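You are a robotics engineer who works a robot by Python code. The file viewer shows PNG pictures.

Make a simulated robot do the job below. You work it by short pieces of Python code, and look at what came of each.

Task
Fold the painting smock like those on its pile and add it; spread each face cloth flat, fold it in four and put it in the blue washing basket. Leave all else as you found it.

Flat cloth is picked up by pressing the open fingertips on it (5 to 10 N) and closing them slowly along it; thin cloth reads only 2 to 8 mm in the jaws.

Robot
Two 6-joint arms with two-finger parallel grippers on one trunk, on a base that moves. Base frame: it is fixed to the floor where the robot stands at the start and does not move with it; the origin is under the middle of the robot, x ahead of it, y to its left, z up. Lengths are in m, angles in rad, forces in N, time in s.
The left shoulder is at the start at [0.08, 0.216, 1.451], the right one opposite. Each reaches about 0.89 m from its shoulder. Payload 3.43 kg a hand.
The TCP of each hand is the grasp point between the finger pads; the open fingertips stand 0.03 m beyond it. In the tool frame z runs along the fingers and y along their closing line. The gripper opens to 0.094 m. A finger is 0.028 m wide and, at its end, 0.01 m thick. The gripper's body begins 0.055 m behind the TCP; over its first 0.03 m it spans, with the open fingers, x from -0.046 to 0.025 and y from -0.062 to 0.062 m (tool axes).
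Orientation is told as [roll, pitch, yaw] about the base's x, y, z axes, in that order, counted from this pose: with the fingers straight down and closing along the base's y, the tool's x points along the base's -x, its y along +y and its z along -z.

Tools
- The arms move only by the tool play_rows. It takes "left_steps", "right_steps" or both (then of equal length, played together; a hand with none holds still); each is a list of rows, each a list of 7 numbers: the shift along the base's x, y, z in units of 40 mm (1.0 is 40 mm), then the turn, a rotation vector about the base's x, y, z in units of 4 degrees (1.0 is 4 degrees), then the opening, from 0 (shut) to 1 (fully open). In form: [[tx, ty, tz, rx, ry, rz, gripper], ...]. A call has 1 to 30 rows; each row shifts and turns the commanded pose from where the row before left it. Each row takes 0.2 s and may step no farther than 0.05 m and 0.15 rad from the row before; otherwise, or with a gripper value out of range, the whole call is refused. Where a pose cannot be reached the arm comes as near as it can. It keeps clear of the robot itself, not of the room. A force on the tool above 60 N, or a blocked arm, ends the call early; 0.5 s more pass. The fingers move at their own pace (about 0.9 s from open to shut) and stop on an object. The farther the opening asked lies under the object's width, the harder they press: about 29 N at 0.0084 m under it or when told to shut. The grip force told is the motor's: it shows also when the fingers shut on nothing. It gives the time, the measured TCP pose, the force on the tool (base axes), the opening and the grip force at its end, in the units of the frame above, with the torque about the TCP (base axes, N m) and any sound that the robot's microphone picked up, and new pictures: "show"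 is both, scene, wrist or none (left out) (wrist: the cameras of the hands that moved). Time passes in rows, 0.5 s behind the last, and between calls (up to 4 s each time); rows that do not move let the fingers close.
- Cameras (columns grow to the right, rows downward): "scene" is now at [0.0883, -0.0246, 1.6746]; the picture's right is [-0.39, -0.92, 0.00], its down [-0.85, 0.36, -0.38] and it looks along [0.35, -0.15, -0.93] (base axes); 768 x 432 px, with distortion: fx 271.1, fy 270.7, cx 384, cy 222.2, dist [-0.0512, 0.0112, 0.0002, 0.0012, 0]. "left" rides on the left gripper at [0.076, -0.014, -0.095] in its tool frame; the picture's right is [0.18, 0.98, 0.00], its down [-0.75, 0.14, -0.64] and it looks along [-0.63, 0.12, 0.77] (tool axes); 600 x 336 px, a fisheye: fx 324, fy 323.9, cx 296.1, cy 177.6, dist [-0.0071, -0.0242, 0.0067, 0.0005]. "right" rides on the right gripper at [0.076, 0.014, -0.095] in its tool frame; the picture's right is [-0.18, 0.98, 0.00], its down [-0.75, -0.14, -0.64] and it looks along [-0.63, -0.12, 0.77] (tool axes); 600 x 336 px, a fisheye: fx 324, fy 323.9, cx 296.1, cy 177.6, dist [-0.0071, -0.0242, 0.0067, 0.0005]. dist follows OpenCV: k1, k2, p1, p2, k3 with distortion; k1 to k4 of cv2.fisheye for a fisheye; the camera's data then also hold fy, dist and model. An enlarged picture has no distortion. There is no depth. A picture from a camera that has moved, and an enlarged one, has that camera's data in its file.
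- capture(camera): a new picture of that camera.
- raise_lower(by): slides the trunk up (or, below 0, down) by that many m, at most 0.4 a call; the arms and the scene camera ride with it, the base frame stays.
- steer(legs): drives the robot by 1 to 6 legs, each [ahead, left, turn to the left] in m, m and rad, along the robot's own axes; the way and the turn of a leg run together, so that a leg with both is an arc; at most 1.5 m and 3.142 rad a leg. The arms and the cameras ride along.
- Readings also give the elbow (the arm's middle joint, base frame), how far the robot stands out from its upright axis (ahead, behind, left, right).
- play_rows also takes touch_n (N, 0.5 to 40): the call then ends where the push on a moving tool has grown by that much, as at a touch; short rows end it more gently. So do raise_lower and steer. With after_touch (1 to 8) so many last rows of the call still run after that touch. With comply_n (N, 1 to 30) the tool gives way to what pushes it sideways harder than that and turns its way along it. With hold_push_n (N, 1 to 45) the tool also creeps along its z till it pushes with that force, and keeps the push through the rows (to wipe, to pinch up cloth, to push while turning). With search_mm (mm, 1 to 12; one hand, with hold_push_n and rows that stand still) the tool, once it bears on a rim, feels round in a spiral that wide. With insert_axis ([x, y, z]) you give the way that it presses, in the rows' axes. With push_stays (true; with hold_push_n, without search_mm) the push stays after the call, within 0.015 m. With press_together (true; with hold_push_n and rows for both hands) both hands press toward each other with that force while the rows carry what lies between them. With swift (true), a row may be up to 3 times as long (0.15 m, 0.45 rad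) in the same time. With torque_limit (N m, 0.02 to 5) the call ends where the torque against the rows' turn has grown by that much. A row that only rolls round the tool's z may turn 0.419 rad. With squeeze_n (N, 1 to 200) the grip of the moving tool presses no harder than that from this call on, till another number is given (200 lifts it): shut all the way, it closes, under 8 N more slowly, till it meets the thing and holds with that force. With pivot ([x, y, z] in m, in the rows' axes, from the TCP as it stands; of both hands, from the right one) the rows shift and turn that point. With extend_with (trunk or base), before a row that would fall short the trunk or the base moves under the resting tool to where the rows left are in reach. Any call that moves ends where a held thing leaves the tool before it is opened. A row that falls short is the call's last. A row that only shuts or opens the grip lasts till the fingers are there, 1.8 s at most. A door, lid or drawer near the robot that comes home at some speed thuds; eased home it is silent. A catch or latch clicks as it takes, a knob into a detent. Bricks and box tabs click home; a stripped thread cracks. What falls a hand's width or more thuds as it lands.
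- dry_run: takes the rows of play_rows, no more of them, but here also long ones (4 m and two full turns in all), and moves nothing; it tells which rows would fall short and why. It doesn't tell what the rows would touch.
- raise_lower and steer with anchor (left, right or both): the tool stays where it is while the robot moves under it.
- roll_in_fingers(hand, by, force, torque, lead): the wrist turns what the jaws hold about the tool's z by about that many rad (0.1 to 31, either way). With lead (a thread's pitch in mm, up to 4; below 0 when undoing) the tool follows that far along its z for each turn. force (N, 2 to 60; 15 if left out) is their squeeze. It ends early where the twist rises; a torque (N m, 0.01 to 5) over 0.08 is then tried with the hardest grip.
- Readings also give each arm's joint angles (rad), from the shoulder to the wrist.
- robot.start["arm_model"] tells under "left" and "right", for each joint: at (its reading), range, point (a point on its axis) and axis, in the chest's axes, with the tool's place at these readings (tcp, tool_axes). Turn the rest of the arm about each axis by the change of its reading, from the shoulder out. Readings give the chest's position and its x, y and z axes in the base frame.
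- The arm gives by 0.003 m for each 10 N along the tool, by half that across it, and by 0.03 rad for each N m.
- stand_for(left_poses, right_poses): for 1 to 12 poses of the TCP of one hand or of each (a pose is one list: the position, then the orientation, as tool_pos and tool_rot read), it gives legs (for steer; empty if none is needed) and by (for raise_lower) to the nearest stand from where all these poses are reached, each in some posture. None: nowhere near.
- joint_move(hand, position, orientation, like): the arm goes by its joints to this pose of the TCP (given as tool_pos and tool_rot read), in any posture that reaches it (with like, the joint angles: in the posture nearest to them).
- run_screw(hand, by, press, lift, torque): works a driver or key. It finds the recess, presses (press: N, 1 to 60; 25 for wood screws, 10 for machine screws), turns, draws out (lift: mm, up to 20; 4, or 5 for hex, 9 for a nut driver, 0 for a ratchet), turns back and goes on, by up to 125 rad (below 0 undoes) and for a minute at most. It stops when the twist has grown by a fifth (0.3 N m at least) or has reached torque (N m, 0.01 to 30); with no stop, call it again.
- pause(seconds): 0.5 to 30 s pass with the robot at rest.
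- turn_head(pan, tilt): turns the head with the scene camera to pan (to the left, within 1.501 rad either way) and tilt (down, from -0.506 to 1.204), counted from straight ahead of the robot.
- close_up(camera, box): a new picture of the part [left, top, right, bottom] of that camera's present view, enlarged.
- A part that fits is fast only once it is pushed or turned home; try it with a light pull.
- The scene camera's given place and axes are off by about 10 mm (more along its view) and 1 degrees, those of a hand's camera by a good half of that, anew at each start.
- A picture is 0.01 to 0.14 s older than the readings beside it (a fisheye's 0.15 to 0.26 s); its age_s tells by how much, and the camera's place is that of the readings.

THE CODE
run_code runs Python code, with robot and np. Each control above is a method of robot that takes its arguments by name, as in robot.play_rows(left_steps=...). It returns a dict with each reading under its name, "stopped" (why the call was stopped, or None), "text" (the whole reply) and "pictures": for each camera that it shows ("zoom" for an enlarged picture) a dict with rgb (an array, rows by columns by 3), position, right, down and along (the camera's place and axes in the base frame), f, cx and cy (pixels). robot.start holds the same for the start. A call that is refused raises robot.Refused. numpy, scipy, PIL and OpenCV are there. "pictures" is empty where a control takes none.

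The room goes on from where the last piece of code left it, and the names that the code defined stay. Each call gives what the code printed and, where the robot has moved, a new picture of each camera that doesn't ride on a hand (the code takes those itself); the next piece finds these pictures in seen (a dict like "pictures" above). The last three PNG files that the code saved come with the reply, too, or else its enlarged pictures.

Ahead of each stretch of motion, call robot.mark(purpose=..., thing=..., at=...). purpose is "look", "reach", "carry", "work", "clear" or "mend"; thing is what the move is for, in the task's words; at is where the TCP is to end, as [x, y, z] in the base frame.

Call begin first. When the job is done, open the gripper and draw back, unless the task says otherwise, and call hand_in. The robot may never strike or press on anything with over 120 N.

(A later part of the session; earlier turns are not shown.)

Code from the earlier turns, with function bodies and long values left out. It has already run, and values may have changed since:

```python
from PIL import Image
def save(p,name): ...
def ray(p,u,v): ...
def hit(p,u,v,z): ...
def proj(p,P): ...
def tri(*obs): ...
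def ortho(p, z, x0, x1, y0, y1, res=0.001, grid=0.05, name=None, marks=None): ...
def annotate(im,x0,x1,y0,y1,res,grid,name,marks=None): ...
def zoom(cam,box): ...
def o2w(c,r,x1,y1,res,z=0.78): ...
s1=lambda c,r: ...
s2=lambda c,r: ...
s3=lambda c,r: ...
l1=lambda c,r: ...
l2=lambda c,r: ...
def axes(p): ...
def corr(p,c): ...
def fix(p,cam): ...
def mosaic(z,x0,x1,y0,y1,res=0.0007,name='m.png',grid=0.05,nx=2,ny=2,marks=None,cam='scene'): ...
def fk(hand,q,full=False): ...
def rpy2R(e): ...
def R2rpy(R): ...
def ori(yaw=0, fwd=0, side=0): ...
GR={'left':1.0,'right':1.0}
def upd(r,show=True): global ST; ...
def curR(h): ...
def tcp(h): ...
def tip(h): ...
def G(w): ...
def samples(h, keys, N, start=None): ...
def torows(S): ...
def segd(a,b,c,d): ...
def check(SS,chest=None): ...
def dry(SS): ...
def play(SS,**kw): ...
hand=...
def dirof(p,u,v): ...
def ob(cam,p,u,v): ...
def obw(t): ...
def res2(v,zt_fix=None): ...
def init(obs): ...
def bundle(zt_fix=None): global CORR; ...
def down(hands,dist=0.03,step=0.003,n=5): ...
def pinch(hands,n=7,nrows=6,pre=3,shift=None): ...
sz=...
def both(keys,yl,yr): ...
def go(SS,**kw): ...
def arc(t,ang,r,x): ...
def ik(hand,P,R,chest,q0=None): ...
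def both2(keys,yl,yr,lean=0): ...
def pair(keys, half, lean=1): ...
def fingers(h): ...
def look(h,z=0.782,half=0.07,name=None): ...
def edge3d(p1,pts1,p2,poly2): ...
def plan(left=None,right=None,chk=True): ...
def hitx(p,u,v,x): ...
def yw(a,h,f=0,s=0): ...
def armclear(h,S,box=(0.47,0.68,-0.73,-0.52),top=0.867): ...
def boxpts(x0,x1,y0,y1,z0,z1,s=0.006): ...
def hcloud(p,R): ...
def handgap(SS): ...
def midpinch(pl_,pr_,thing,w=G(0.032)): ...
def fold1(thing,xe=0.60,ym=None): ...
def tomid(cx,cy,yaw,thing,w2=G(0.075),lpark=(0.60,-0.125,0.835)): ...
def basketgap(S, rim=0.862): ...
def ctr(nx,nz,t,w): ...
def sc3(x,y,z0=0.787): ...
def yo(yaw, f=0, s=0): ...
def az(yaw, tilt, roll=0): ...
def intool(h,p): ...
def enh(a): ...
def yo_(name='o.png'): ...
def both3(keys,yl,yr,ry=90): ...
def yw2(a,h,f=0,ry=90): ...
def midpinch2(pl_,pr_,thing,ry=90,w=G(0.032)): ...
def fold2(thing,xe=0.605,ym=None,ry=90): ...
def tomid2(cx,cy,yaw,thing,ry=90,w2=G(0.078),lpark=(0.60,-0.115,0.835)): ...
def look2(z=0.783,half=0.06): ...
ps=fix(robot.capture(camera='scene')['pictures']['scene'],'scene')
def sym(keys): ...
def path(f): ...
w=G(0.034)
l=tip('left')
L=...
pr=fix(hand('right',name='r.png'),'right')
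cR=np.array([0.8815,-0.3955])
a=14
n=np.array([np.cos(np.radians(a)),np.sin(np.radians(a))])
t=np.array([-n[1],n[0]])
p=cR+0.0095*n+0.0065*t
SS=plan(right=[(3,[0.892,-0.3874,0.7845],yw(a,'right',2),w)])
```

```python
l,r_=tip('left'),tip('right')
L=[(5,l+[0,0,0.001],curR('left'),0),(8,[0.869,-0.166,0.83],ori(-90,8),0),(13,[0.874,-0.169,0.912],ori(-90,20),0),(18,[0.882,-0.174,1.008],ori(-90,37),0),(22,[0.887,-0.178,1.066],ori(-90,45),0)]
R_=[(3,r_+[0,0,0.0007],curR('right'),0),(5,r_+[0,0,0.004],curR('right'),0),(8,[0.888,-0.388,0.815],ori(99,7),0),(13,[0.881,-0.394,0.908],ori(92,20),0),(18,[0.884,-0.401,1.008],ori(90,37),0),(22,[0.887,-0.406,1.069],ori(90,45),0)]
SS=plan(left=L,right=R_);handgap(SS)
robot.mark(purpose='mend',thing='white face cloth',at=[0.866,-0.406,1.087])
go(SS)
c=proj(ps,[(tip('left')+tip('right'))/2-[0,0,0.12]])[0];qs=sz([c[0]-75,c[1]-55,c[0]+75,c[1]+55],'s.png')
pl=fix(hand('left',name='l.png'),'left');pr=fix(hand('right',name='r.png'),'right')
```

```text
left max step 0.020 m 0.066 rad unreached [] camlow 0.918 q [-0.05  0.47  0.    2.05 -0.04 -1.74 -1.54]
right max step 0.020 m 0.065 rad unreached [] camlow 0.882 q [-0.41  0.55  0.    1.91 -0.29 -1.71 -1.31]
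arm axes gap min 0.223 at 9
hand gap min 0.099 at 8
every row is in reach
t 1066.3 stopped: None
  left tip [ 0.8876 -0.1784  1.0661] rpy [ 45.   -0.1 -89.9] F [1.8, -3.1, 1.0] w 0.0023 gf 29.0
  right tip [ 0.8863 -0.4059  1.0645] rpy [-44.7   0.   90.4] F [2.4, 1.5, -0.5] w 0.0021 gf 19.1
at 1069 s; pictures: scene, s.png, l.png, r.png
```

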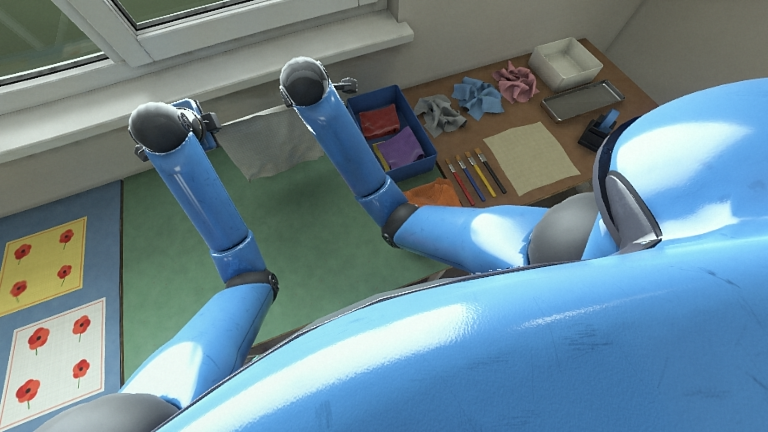

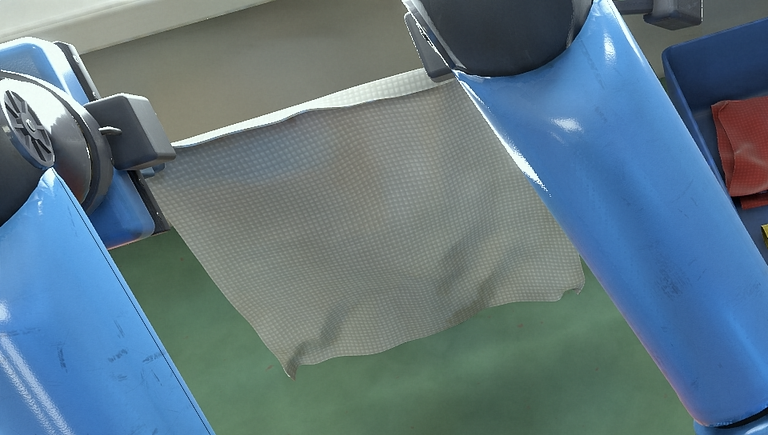

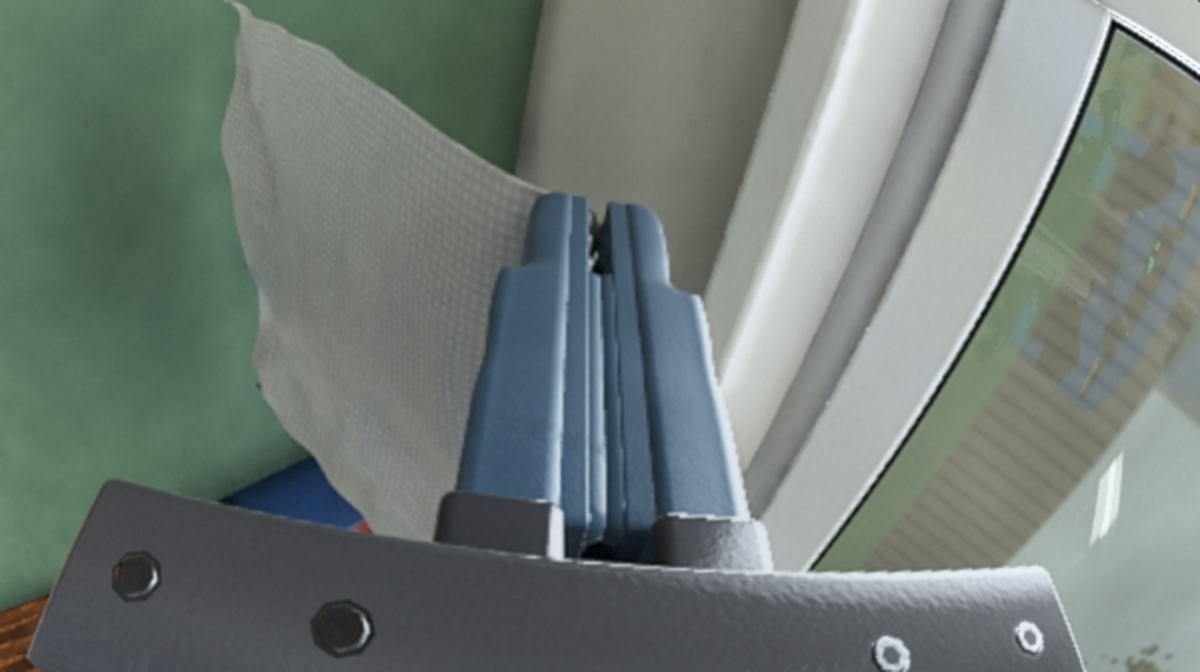

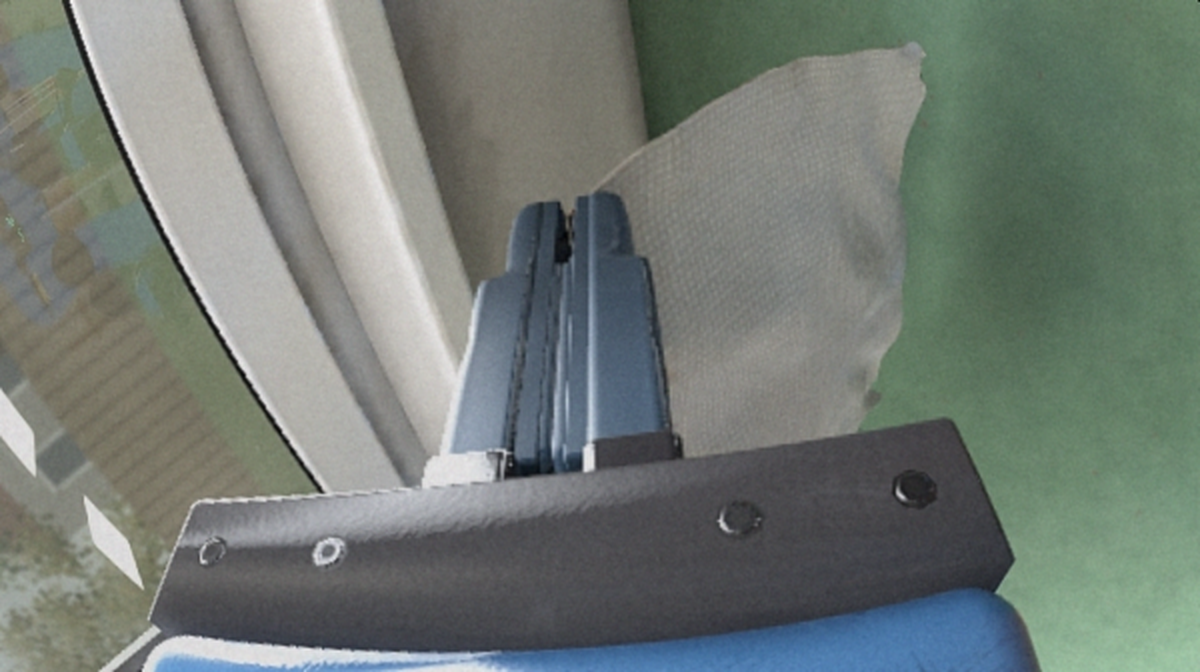

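```python
print(tri((qs,293,378),(pl,224/2,0)))
print(tri((qs,583,291),(pr,925/2,53/2)))
c=proj(ps,[(tip('left')+tip('right'))/2])[0];q2=sz([c[0]-42,c[1]-28,c[0]+42,c[1]+28],'s.png')
ql=sz([255,80,345,170],'l.png','left');qr=sz([245,70,335,160],'r.png','right')
```

```text
(array([ 0.8833, -0.1613,  0.8277]), [0.0004, 0.0004])
(array([ 0.8847, -0.3977,  0.8155]), [0.0054, 0.0054])
at 1070 s; pictures: s.png, l.png, r.png
```

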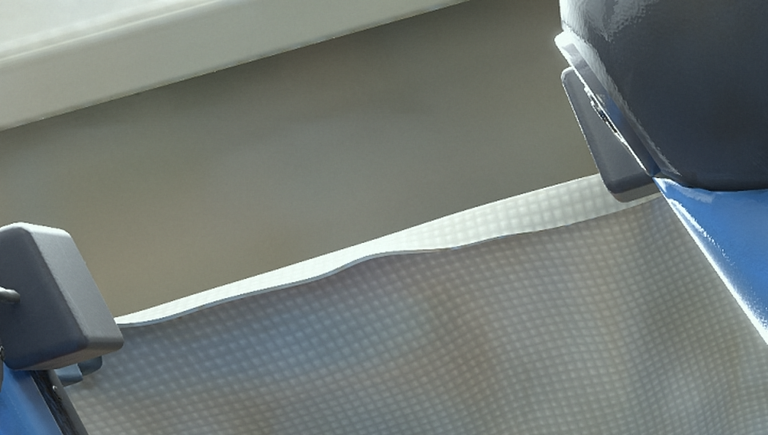

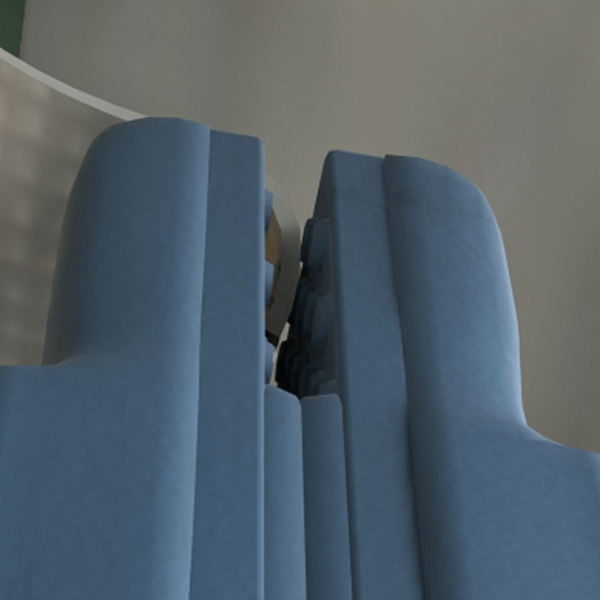

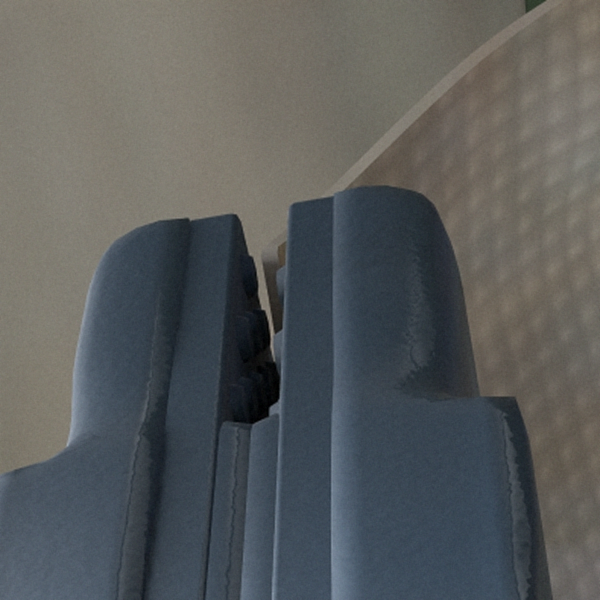

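```python
yl,yr=-0.1785,-0.4055
SS=plan(**both3([(3,.878,0,1.024,45,0),(6,.83,0,0.998,45,0),(10,.762,0,.932,44,0),(14,.68,0,.853,42,0),(17,.618,0,.822,40,0),(20,.582,0,.819,39,0)],yl,yr,90))
robot.mark(purpose='work',thing='white face cloth',at=[0.563,yr,0.842])
go(SS)
im,zz=mosaic(0.782,0.50,0.92,-0.50,-0.10,0.0005,'m.png',0.05)
pl=fix(hand('left',name='l.png'),'left');pr=fix(hand('right',name='r.png'),'right')
```

```text
left max step 0.030 m 0.013 rad unreached [] camlow 0.891 q [-0.18 -0.66  0.    2.38 -0.13 -1.05 -1.36]
right max step 0.030 m 0.013 rad unreached [] camlow 0.891 q [-0.97 -0.37  0.    2.22 -0.55 -1.44 -0.64]
arm axes gap min 0.227 at 11
every row is in reach
t 1074.5 stopped: None
  left tip [ 0.5822 -0.1783  0.8196] rpy [ 39.2   0.1 -90.1] F [0.4, -1.8, 0.9] w 0.0023 gf 29.2
  right tip [ 0.5818 -0.4062  0.8191] rpy [-39.4   0.   89.8] F [1.3, 0.1, 2.6] w 0.0021 gf 18.6
at 1074 s; pictures: scene, m.png, l.png, r.png
```

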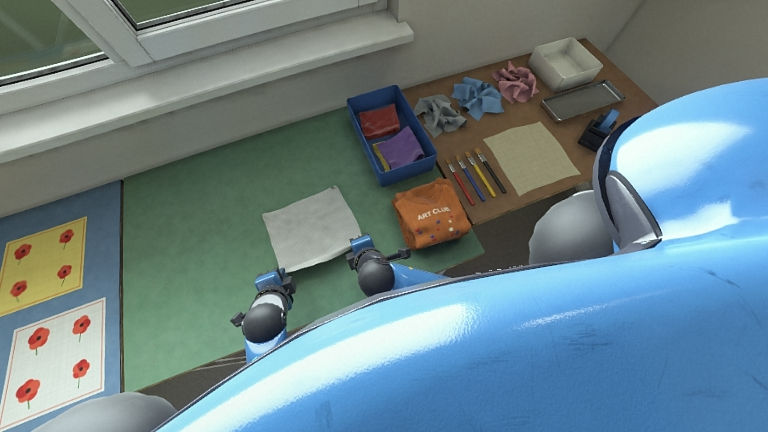

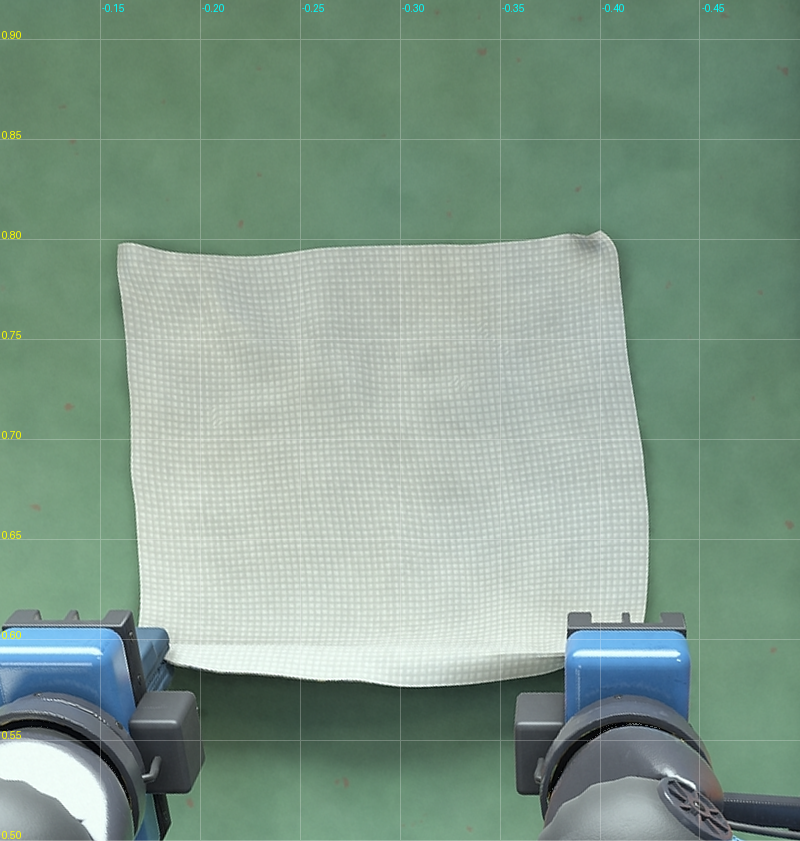

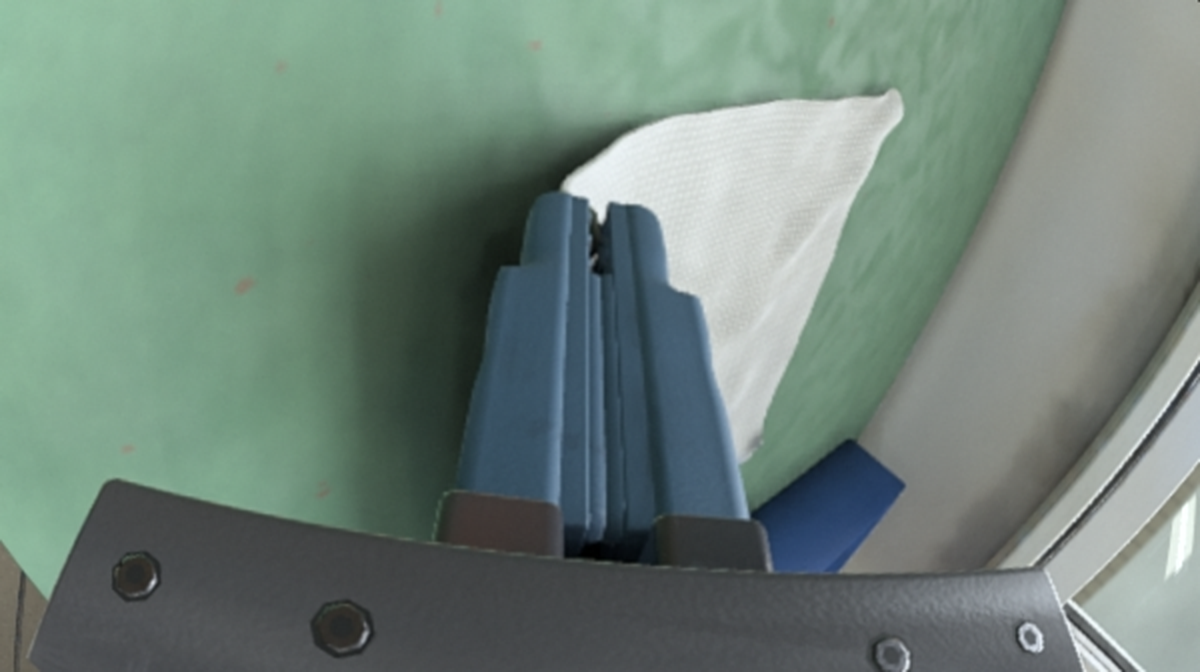

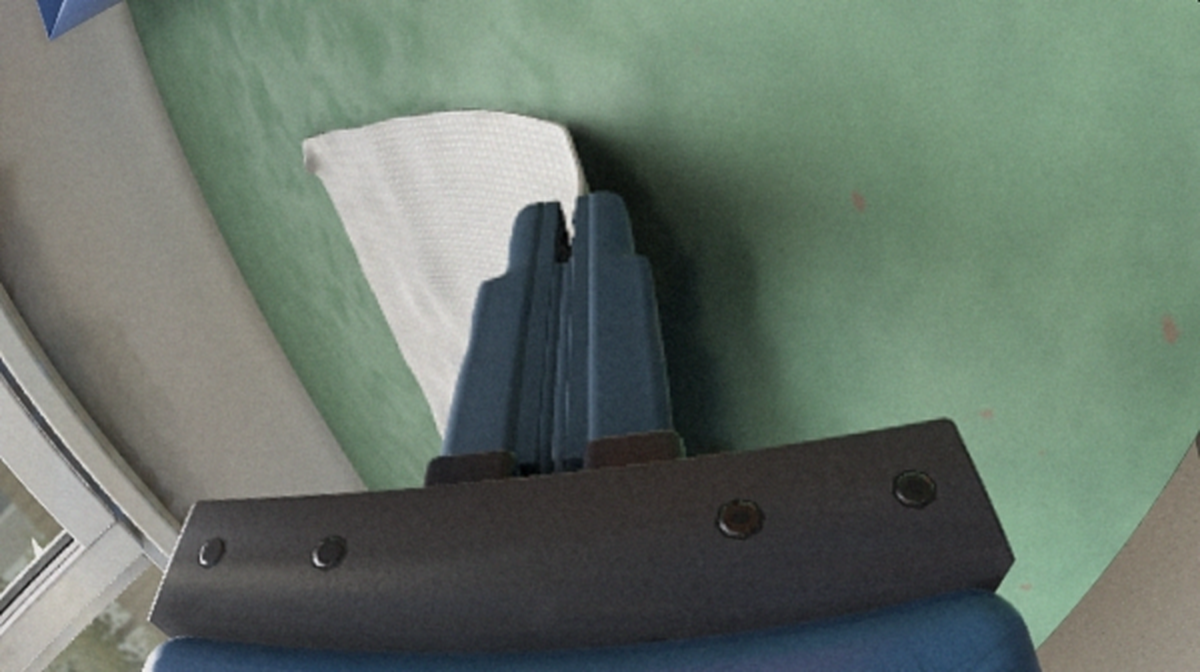

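```python
w=G(0.024)
SS=plan(**both3([(4,.579,0,.818,38,w),(9,.538,0,.818,31,w)],yl,yr,90))
robot.mark(purpose='clear',thing='white face cloth',at=[0.523,yr,0.844])
go(SS)
im,zz=mosaic(0.782,0.50,0.86,-0.47,-0.13,0.0004,'m.png',0.02)
pl=fix(hand('left',name='l.png'),'left');pr=fix(hand('right',name='r.png'),'right')
```

```text
left max step 0.011 m 0.034 rad unreached [] camlow 0.891 q [-0.21 -0.72  0.    2.45 -0.12 -1.21 -1.35]
right max step 0.011 m 0.034 rad unreached [] camlow 0.891 q [-1.04 -0.39  0.    2.29 -0.46 -1.6  -0.62]
arm axes gap min 0.227 at 6
every row is in reach
t 1076.6 stopped: None
  left tip [ 0.5379 -0.1781  0.8177] rpy [ 30.9   0.1 -90.1] F [0.2, -0.8, 1.4] w 0.0237 gf 0.0
  right tip [ 0.5376 -0.4055  0.8178] rpy [-30.6   0.   89.9] F [2.8, 1.9, 1.5] w 0.0242 gf 0.1
at 1077 s; pictures: scene, m.png, l.png, r.png
```

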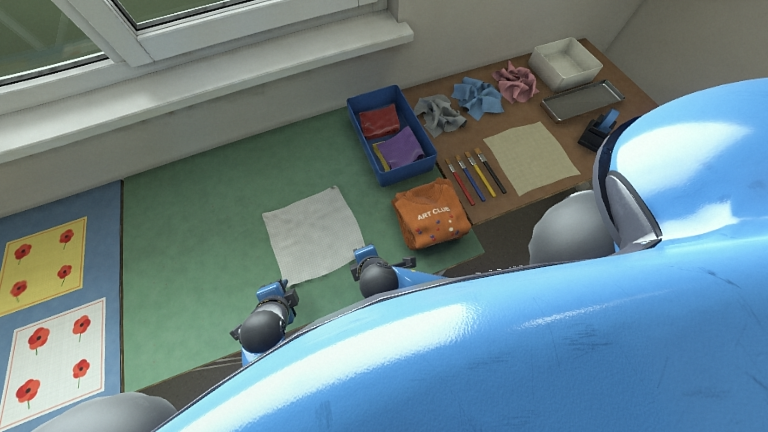

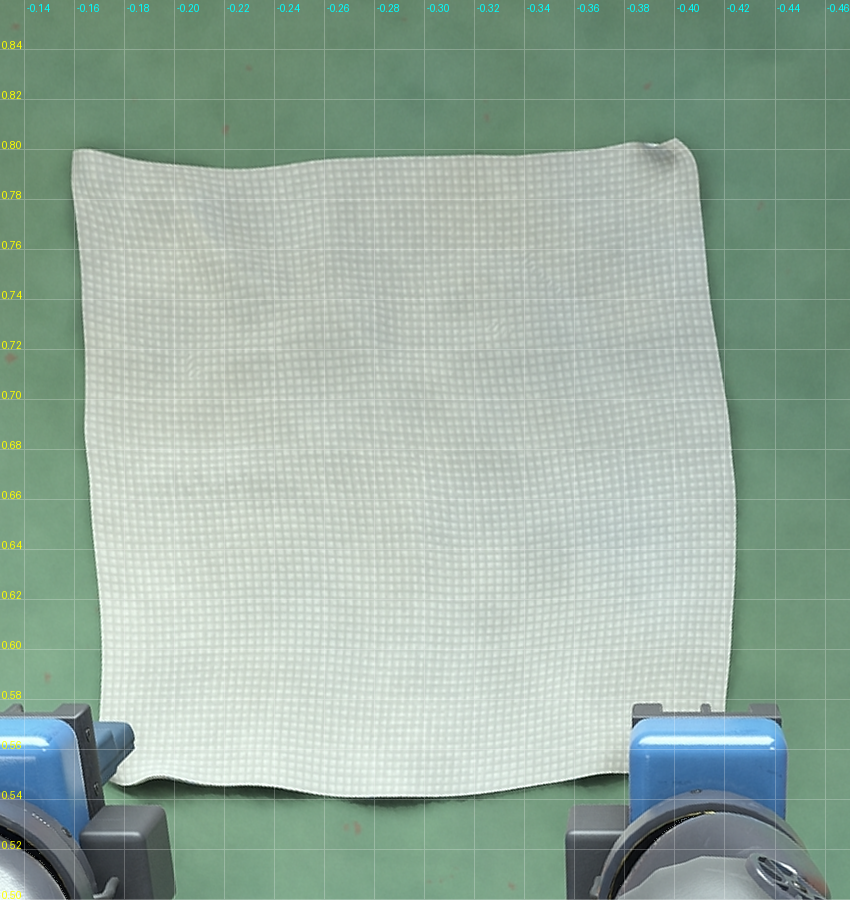

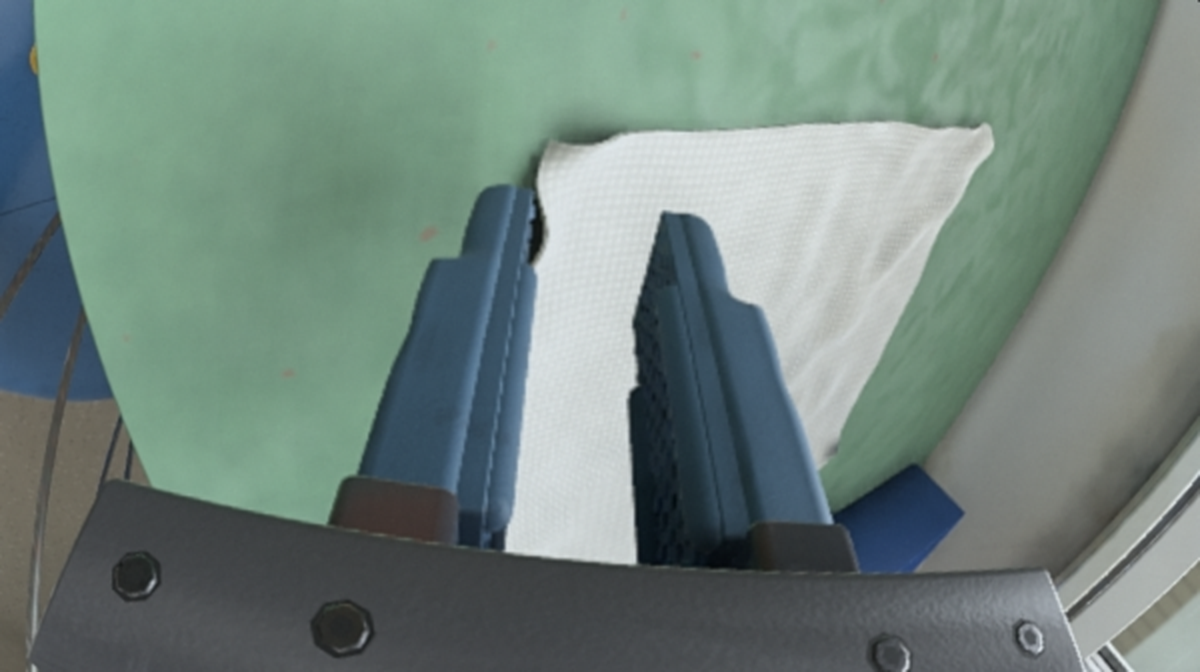

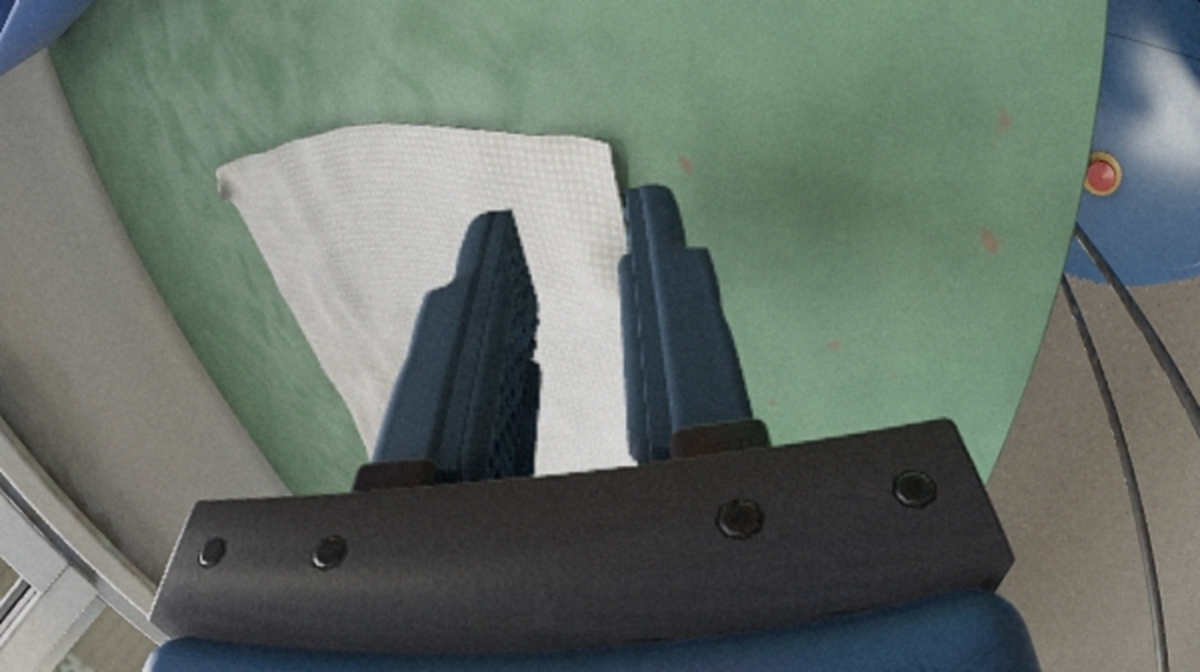

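```python
pl_=np.array((0.671,-0.179));pr_=np.array((0.678,-0.4045));d=pl_-pr_;a=-np.degrees(np.arctan2(d[0],d[1]));print(a)
w=G(0.033);K={}
for h,p in(('left',pl_),('right',pr_)):
    t0=tip(h);m=t0[:2]+0.62*(p-t0[:2])
    K[h]=[(5,[*m,0.82],yw2(a*0.7,h,12,90),w),(8,[p[0]-0.002,p[1],0.797],yw2(a,h,2,90),w),(10,[*p,0.7845],yw2(a,h,0,90),w)]
SS=plan(**K);handgap(SS)
robot.mark(purpose='reach',thing='white face cloth',at=[0.678,-0.4045,0.811])
go(SS)
robot.mark(purpose='work',thing='white face cloth',at=[0.678,-0.4045,0.811])
pinch(['left','right'],n=7,nrows=6,pre=2)
im,zz=mosaic(0.782,0.50,0.86,-0.47,-0.13,0.0005,'m.png',0.02)
ql=sz([200,40,400,170],'l.png','left');qr=sz([200,40,400,170],'r.png','right')
```

```text
1.7780119971379256
left max step 0.024 m 0.087 rad unreached [] camlow 0.884 q [-0.06  0.04  0.    1.89  0.   -1.94 -1.48]
right max step 0.025 m 0.086 rad unreached [] camlow 0.884 q [-0.46  0.17  0.    1.73  0.   -1.9  -1.14]
arm axes gap min 0.226 at 8
hand gap min 0.106 at 8
every row is in reach
t 1079.1 stopped: None
  left tip [ 0.6711 -0.1795  0.7839] rpy [  0.3  -0.1 -87.9] F [-1.2, -1.8, 1.3] w 0.0325 gf 0.0
  right tip [ 0.6785 -0.4041  0.7847] rpy [-0.1  0.  92.1] F [1.9, -0.2, 1.6] w 0.0317 gf 0.1
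t 1081.8 stopped: None
  left tip [ 0.6707 -0.1797  0.7815] rpy [  0.3   0.  -88.1] F [0.0, -0.6, 7.1] w 0.0023 gf 28.7
  right tip [ 0.6784 -0.404   0.7818] rpy [-0.4  0.1 92. ] F [2.7, -1.2, 7.6] w 0.0023 gf 29.0
at 1082 s; pictures: scene, m.png, l.png, r.png
```

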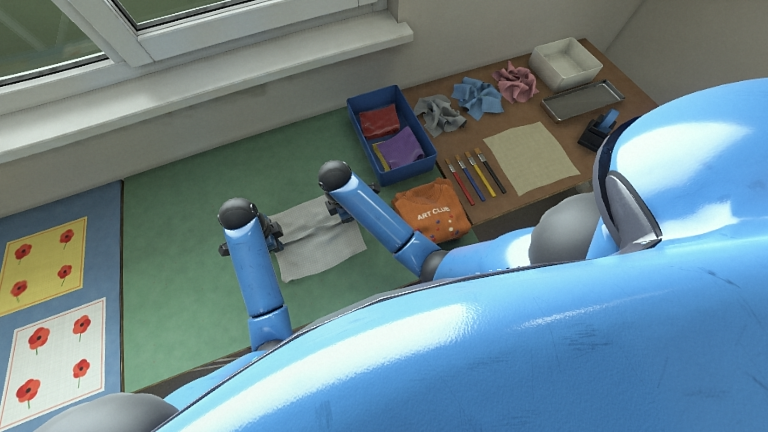

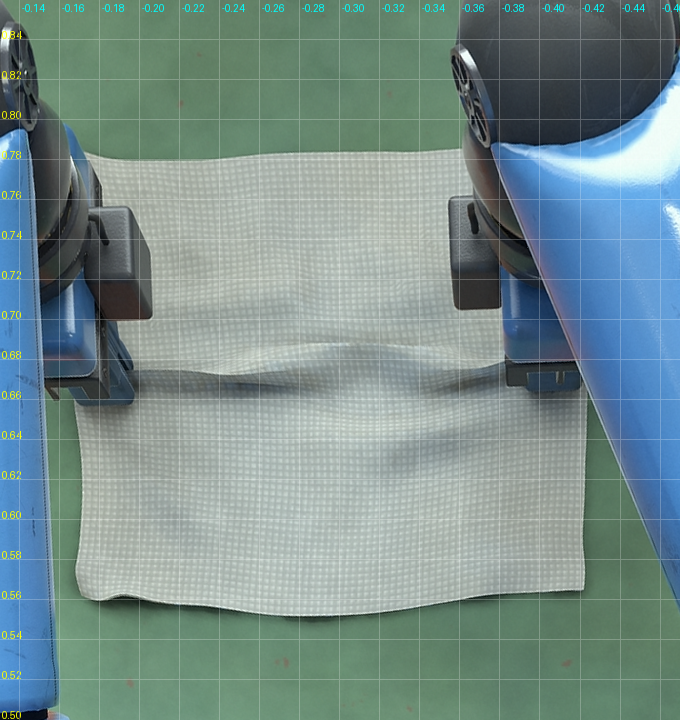

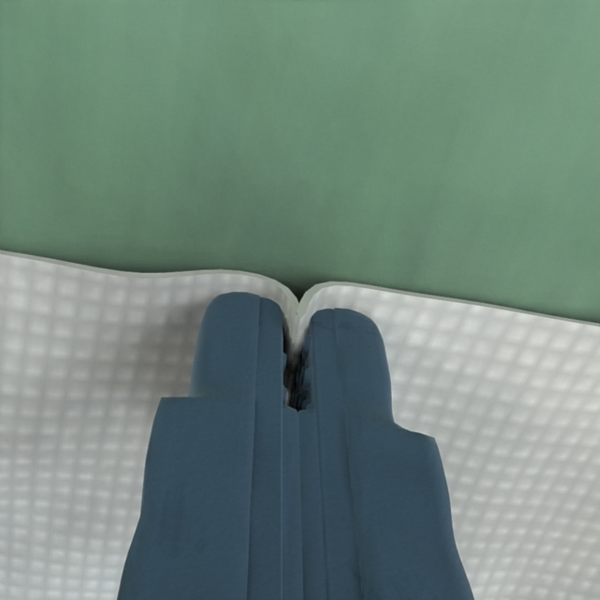

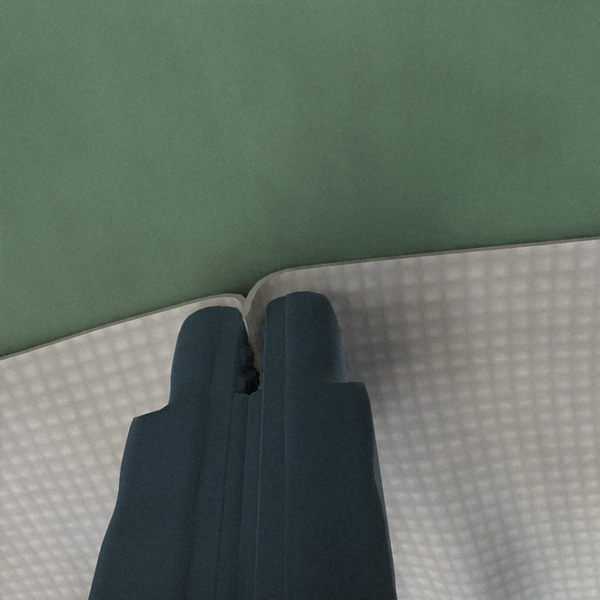

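```python
l,r_=tip('left'),tip('right');c=(l+r_)/2;d=l-r_;a=-np.degrees(np.arctan2(d[0],d[1]));half=np.linalg.norm(d[:2])/2+0.001;ym=-0.30
SS=plan(**sym([(3,c[0],c[1],0.812,a*0.85,7,0),(7,c[0]-0.006,(c[1]+ym)/2,0.872,a*0.5,19,0),(11,0.660,ym,0.914,0,29,0),(13,0.660,ym,0.916,0,29,0),
  (16,0.669,ym,0.894,0,26,0),(19,0.705,ym,0.876,0,20,0),(23,0.752,ym,0.838,0,12,0),(26,0.79,ym,0.807,0,3,0),(29,0.818,ym,0.7945,0,-3,0)]));handgap(SS)
robot.mark(purpose='work',thing='white face cloth',at=[0.819,round(ym-half,3),0.824])
go(SS)
im,zz=mosaic(0.784,0.62,0.92,-0.48,-0.12,0.0005,'m.png',0.02)
pl=fix(hand('left',name='l.png'),'left');pr=fix(hand('right',name='r.png'),'right')
```

```text
left max step 0.019 m 0.057 rad unreached [] camlow 0.881 q [-0.06  0.49  0.    1.29  0.   -1.83 -1.51]
right max step 0.019 m 0.057 rad unreached [] camlow 0.882 q [-0.32  0.58  0.    1.14  0.02 -1.77 -1.25]
arm axes gap min 0.224 at 0
hand gap min 0.104 at 0
every row is in reach
t 1088.2 stopped: None
  left tip [ 0.8182 -0.1865  0.7927] rpy [ -3.3   0.1 -89.9] F [2.4, -0.6, 2.7] w 0.0023 gf 28.6
  right tip [ 0.8183 -0.4136  0.7922] rpy [ 3.1  0.  89.8] F [2.5, -1.6, 0.8] w 0.0023 gf 29.2
at 1088 s; pictures: scene, m.png, l.png, r.png
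```

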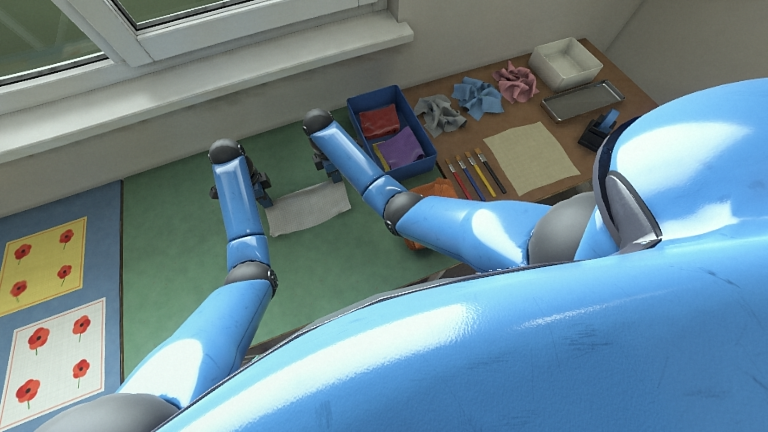

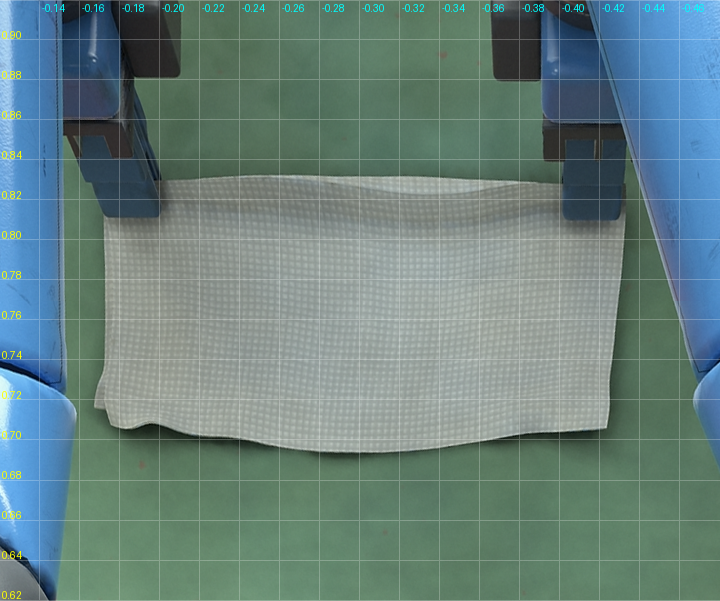

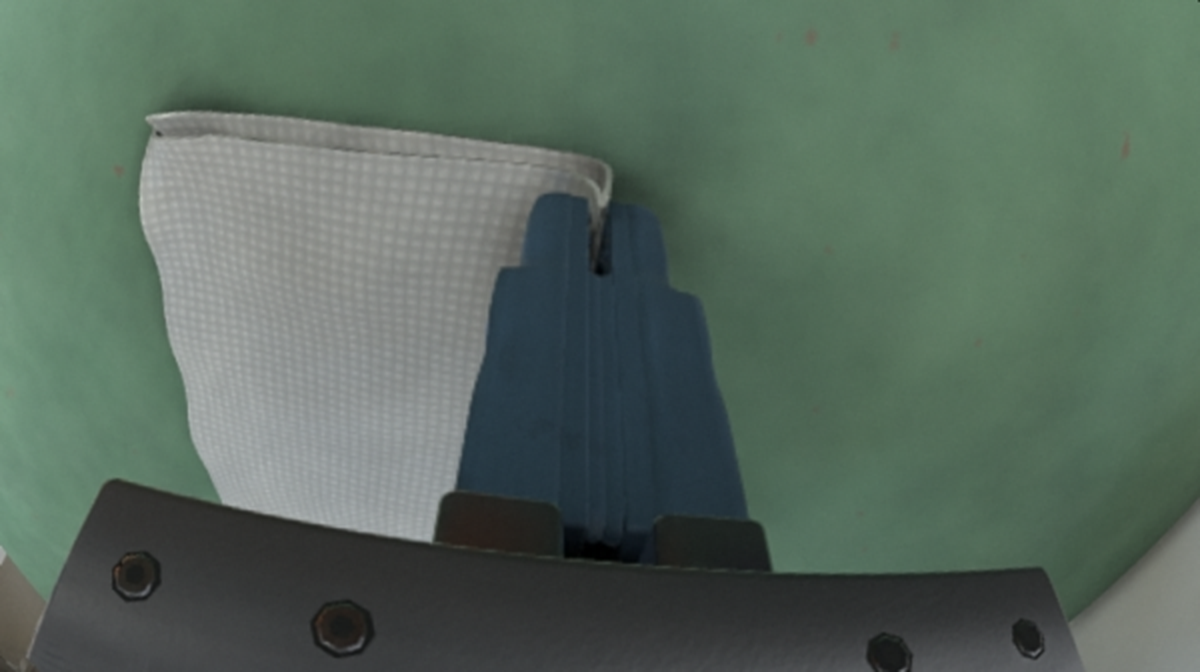

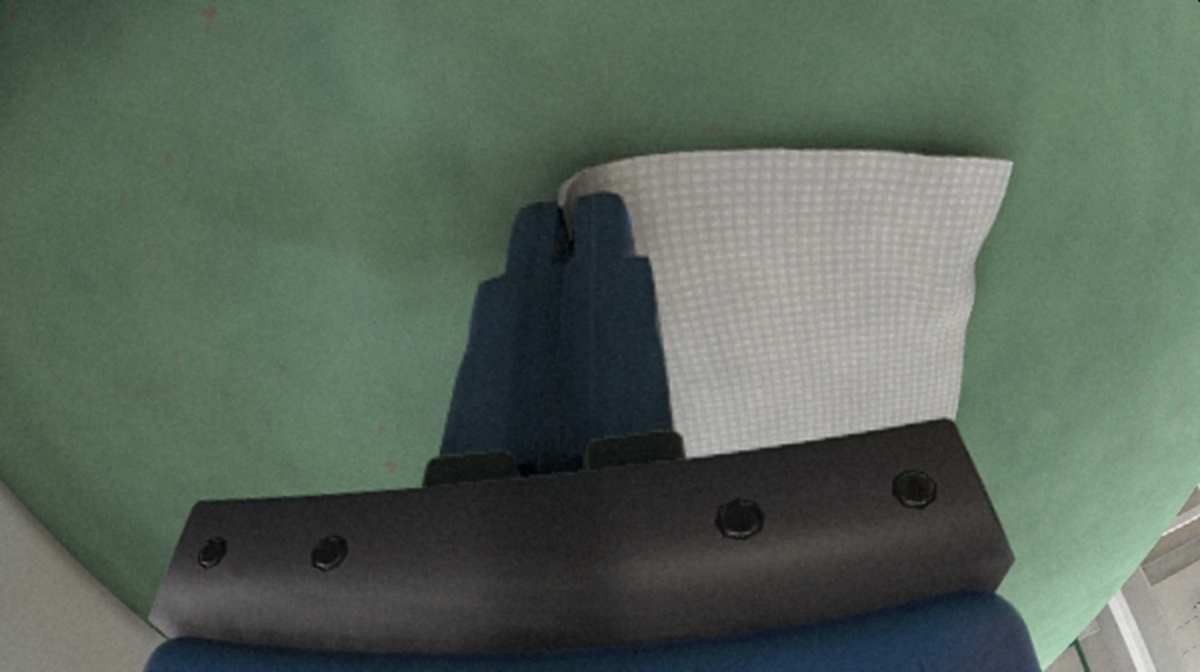

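```python
w=G(0.028);w2=G(0.066);cx,cy=0.767,-0.295
l,r_=tip('left'),tip('right')
L=[(3,[l[0]+0.01,l[1],0.80],ori(-90,-2),w),(6,[l[0]+0.018,l[1]+0.006,0.83],ori(-90,3),w),(11,[0.79,-0.135,0.865],ori(-90,13),G(0.032)),(17,[0.70,-0.09,0.865],ori(-90,18),G(0.032))]
R_=[(3,[r_[0]+0.01,r_[1],0.80],ori(90,-2),w),(6,[r_[0]+0.018,r_[1],0.828],ori(80,2),w),(10,[0.812,-0.372,0.84],ori(50,4),G(0.05)),(15,[0.776,-0.315,0.824],ori(14,3),w2),(18,[cx+0.001,cy-0.002,0.802],ori(0,0.5),w2),(20,[cx,cy,0.7885],ori(-1,0),w2)]
SS=plan(left=L,right=R_);handgap(SS)
robot.mark(purpose='reach',thing='white face cloth',at=[cx,cy,0.817])
go(SS)
im,zz=mosaic(0.784,0.62,0.92,-0.48,-0.12,0.0005,'m.png',0.02)
p=look('right',z=0.785,half=0.14);Image.open('or.png').resize((900,900)).save('or.png')
pr=fix(hand('right',name='r.png'),'right')
```

```text
left max step 0.023 m 0.033 rad unreached [] camlow 0.893 q [ 0.2   0.01  0.    2.16  0.07 -1.86 -1.75]
right max step 0.016 m 0.135 rad unreached [] camlow 0.888 q [-0.57  0.55  0.    1.17  0.   -1.72  0.59]
arm axes gap min 0.224 at 14
hand gap min 0.090 at 12
every row is in reach
t 1093.0 stopped: None
  left tip [ 0.6998 -0.0896  0.8655] rpy [ 18.    0.1 -90.2] F [1.7, -3.6, 1.7] w 0.0312 gf 0.1
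  right tip [ 0.7665 -0.2949  0.7875] rpy [ 0.1 -0.1 -1. ] F [0.7, 0.8, 0.7] w 0.0658 gf 0.0
at 1093 s; pictures: scene, m.png, or.png, r.png
```

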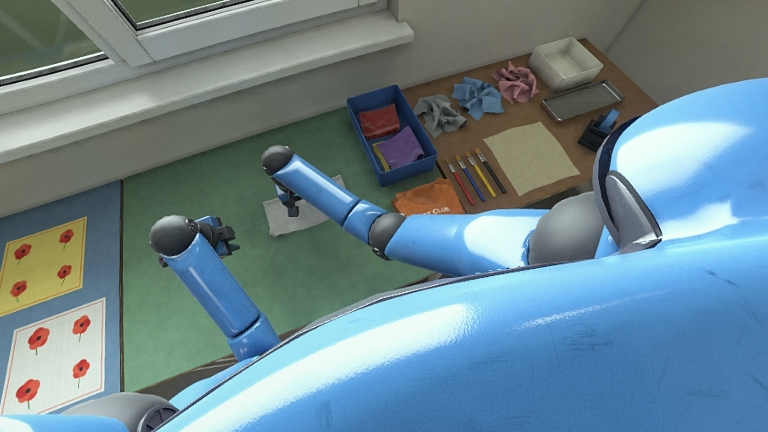

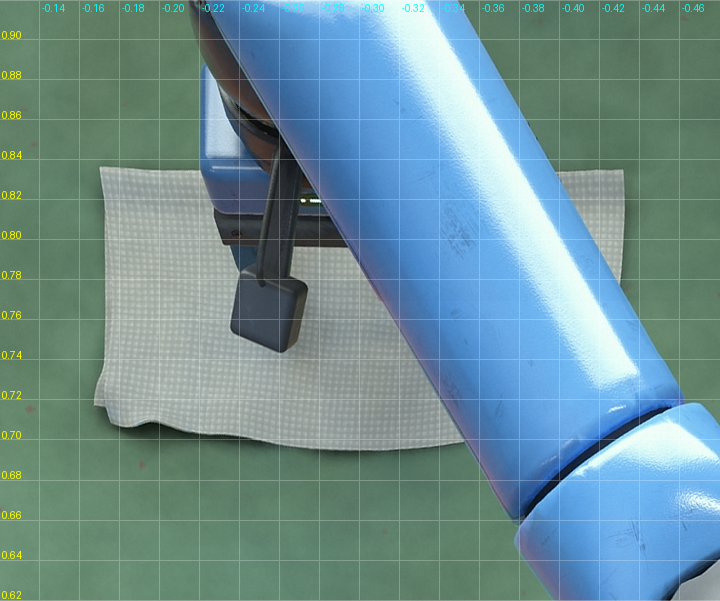

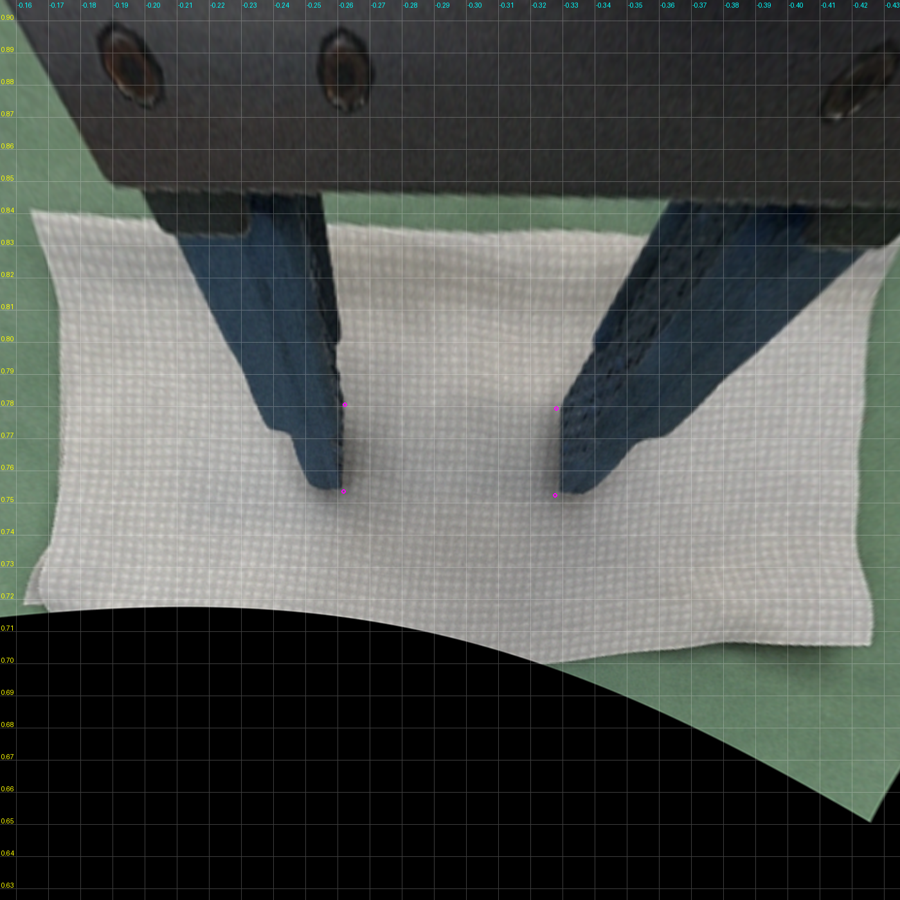

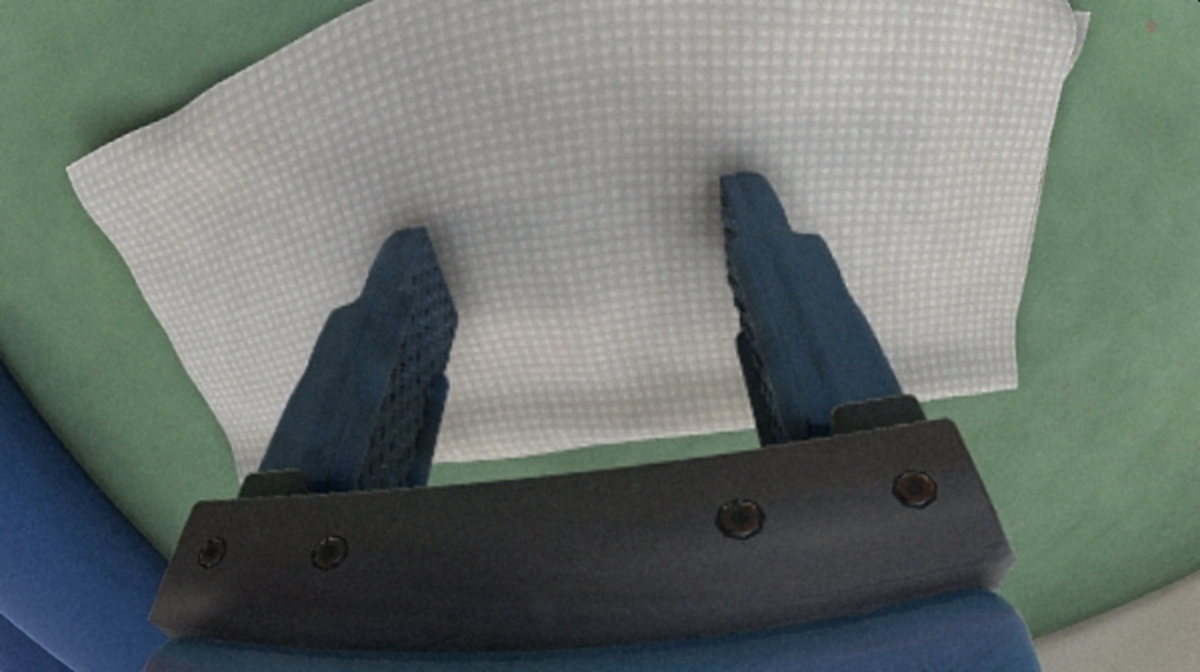

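```python
robot.mark(purpose='work',thing='white face cloth',at=[0.7665,-0.297,0.812])
g0=GR['right'];N=9
rows=[[0,-0.002/0.04,0,0,0,0,g0]]+[[0,0,0,0,0,0,g0]]*2+[[0,0,0,0,0,0,g0*(1-(i+1)/N)] for i in range(N)]+[[0,0,0,0,0,0,0]]
r=upd(robot.play_rows(right_steps=rows,hold_push_n=9));GR['right']=0.0
im,zz=mosaic(0.784,0.62,0.92,-0.48,-0.12,0.0005,'m.png',0.02)
pr=fix(hand('right',name='r.png'),'right')
c=proj(ps,[[0.72,-0.295,0.795]])[0];qs=sz([c[0]-15,c[1]-10,c[0]+15,c[1]+10],'s.png')
```

```text
t 1097.3 stopped: None
  left tip [ 0.6992 -0.0896  0.8659] rpy [ 18.1   0.1 -90.2] F [1.6, -3.7, 1.6] w 0.0312 gf 0.1
  right tip [ 0.7672 -0.2965  0.7824] rpy [ 0.1 -0.1 -1. ] F [0.5, 0.1, 7.9] w 0.0109 gf 26.6
at 1097 s; pictures: scene, m.png, r.png, s.png
```

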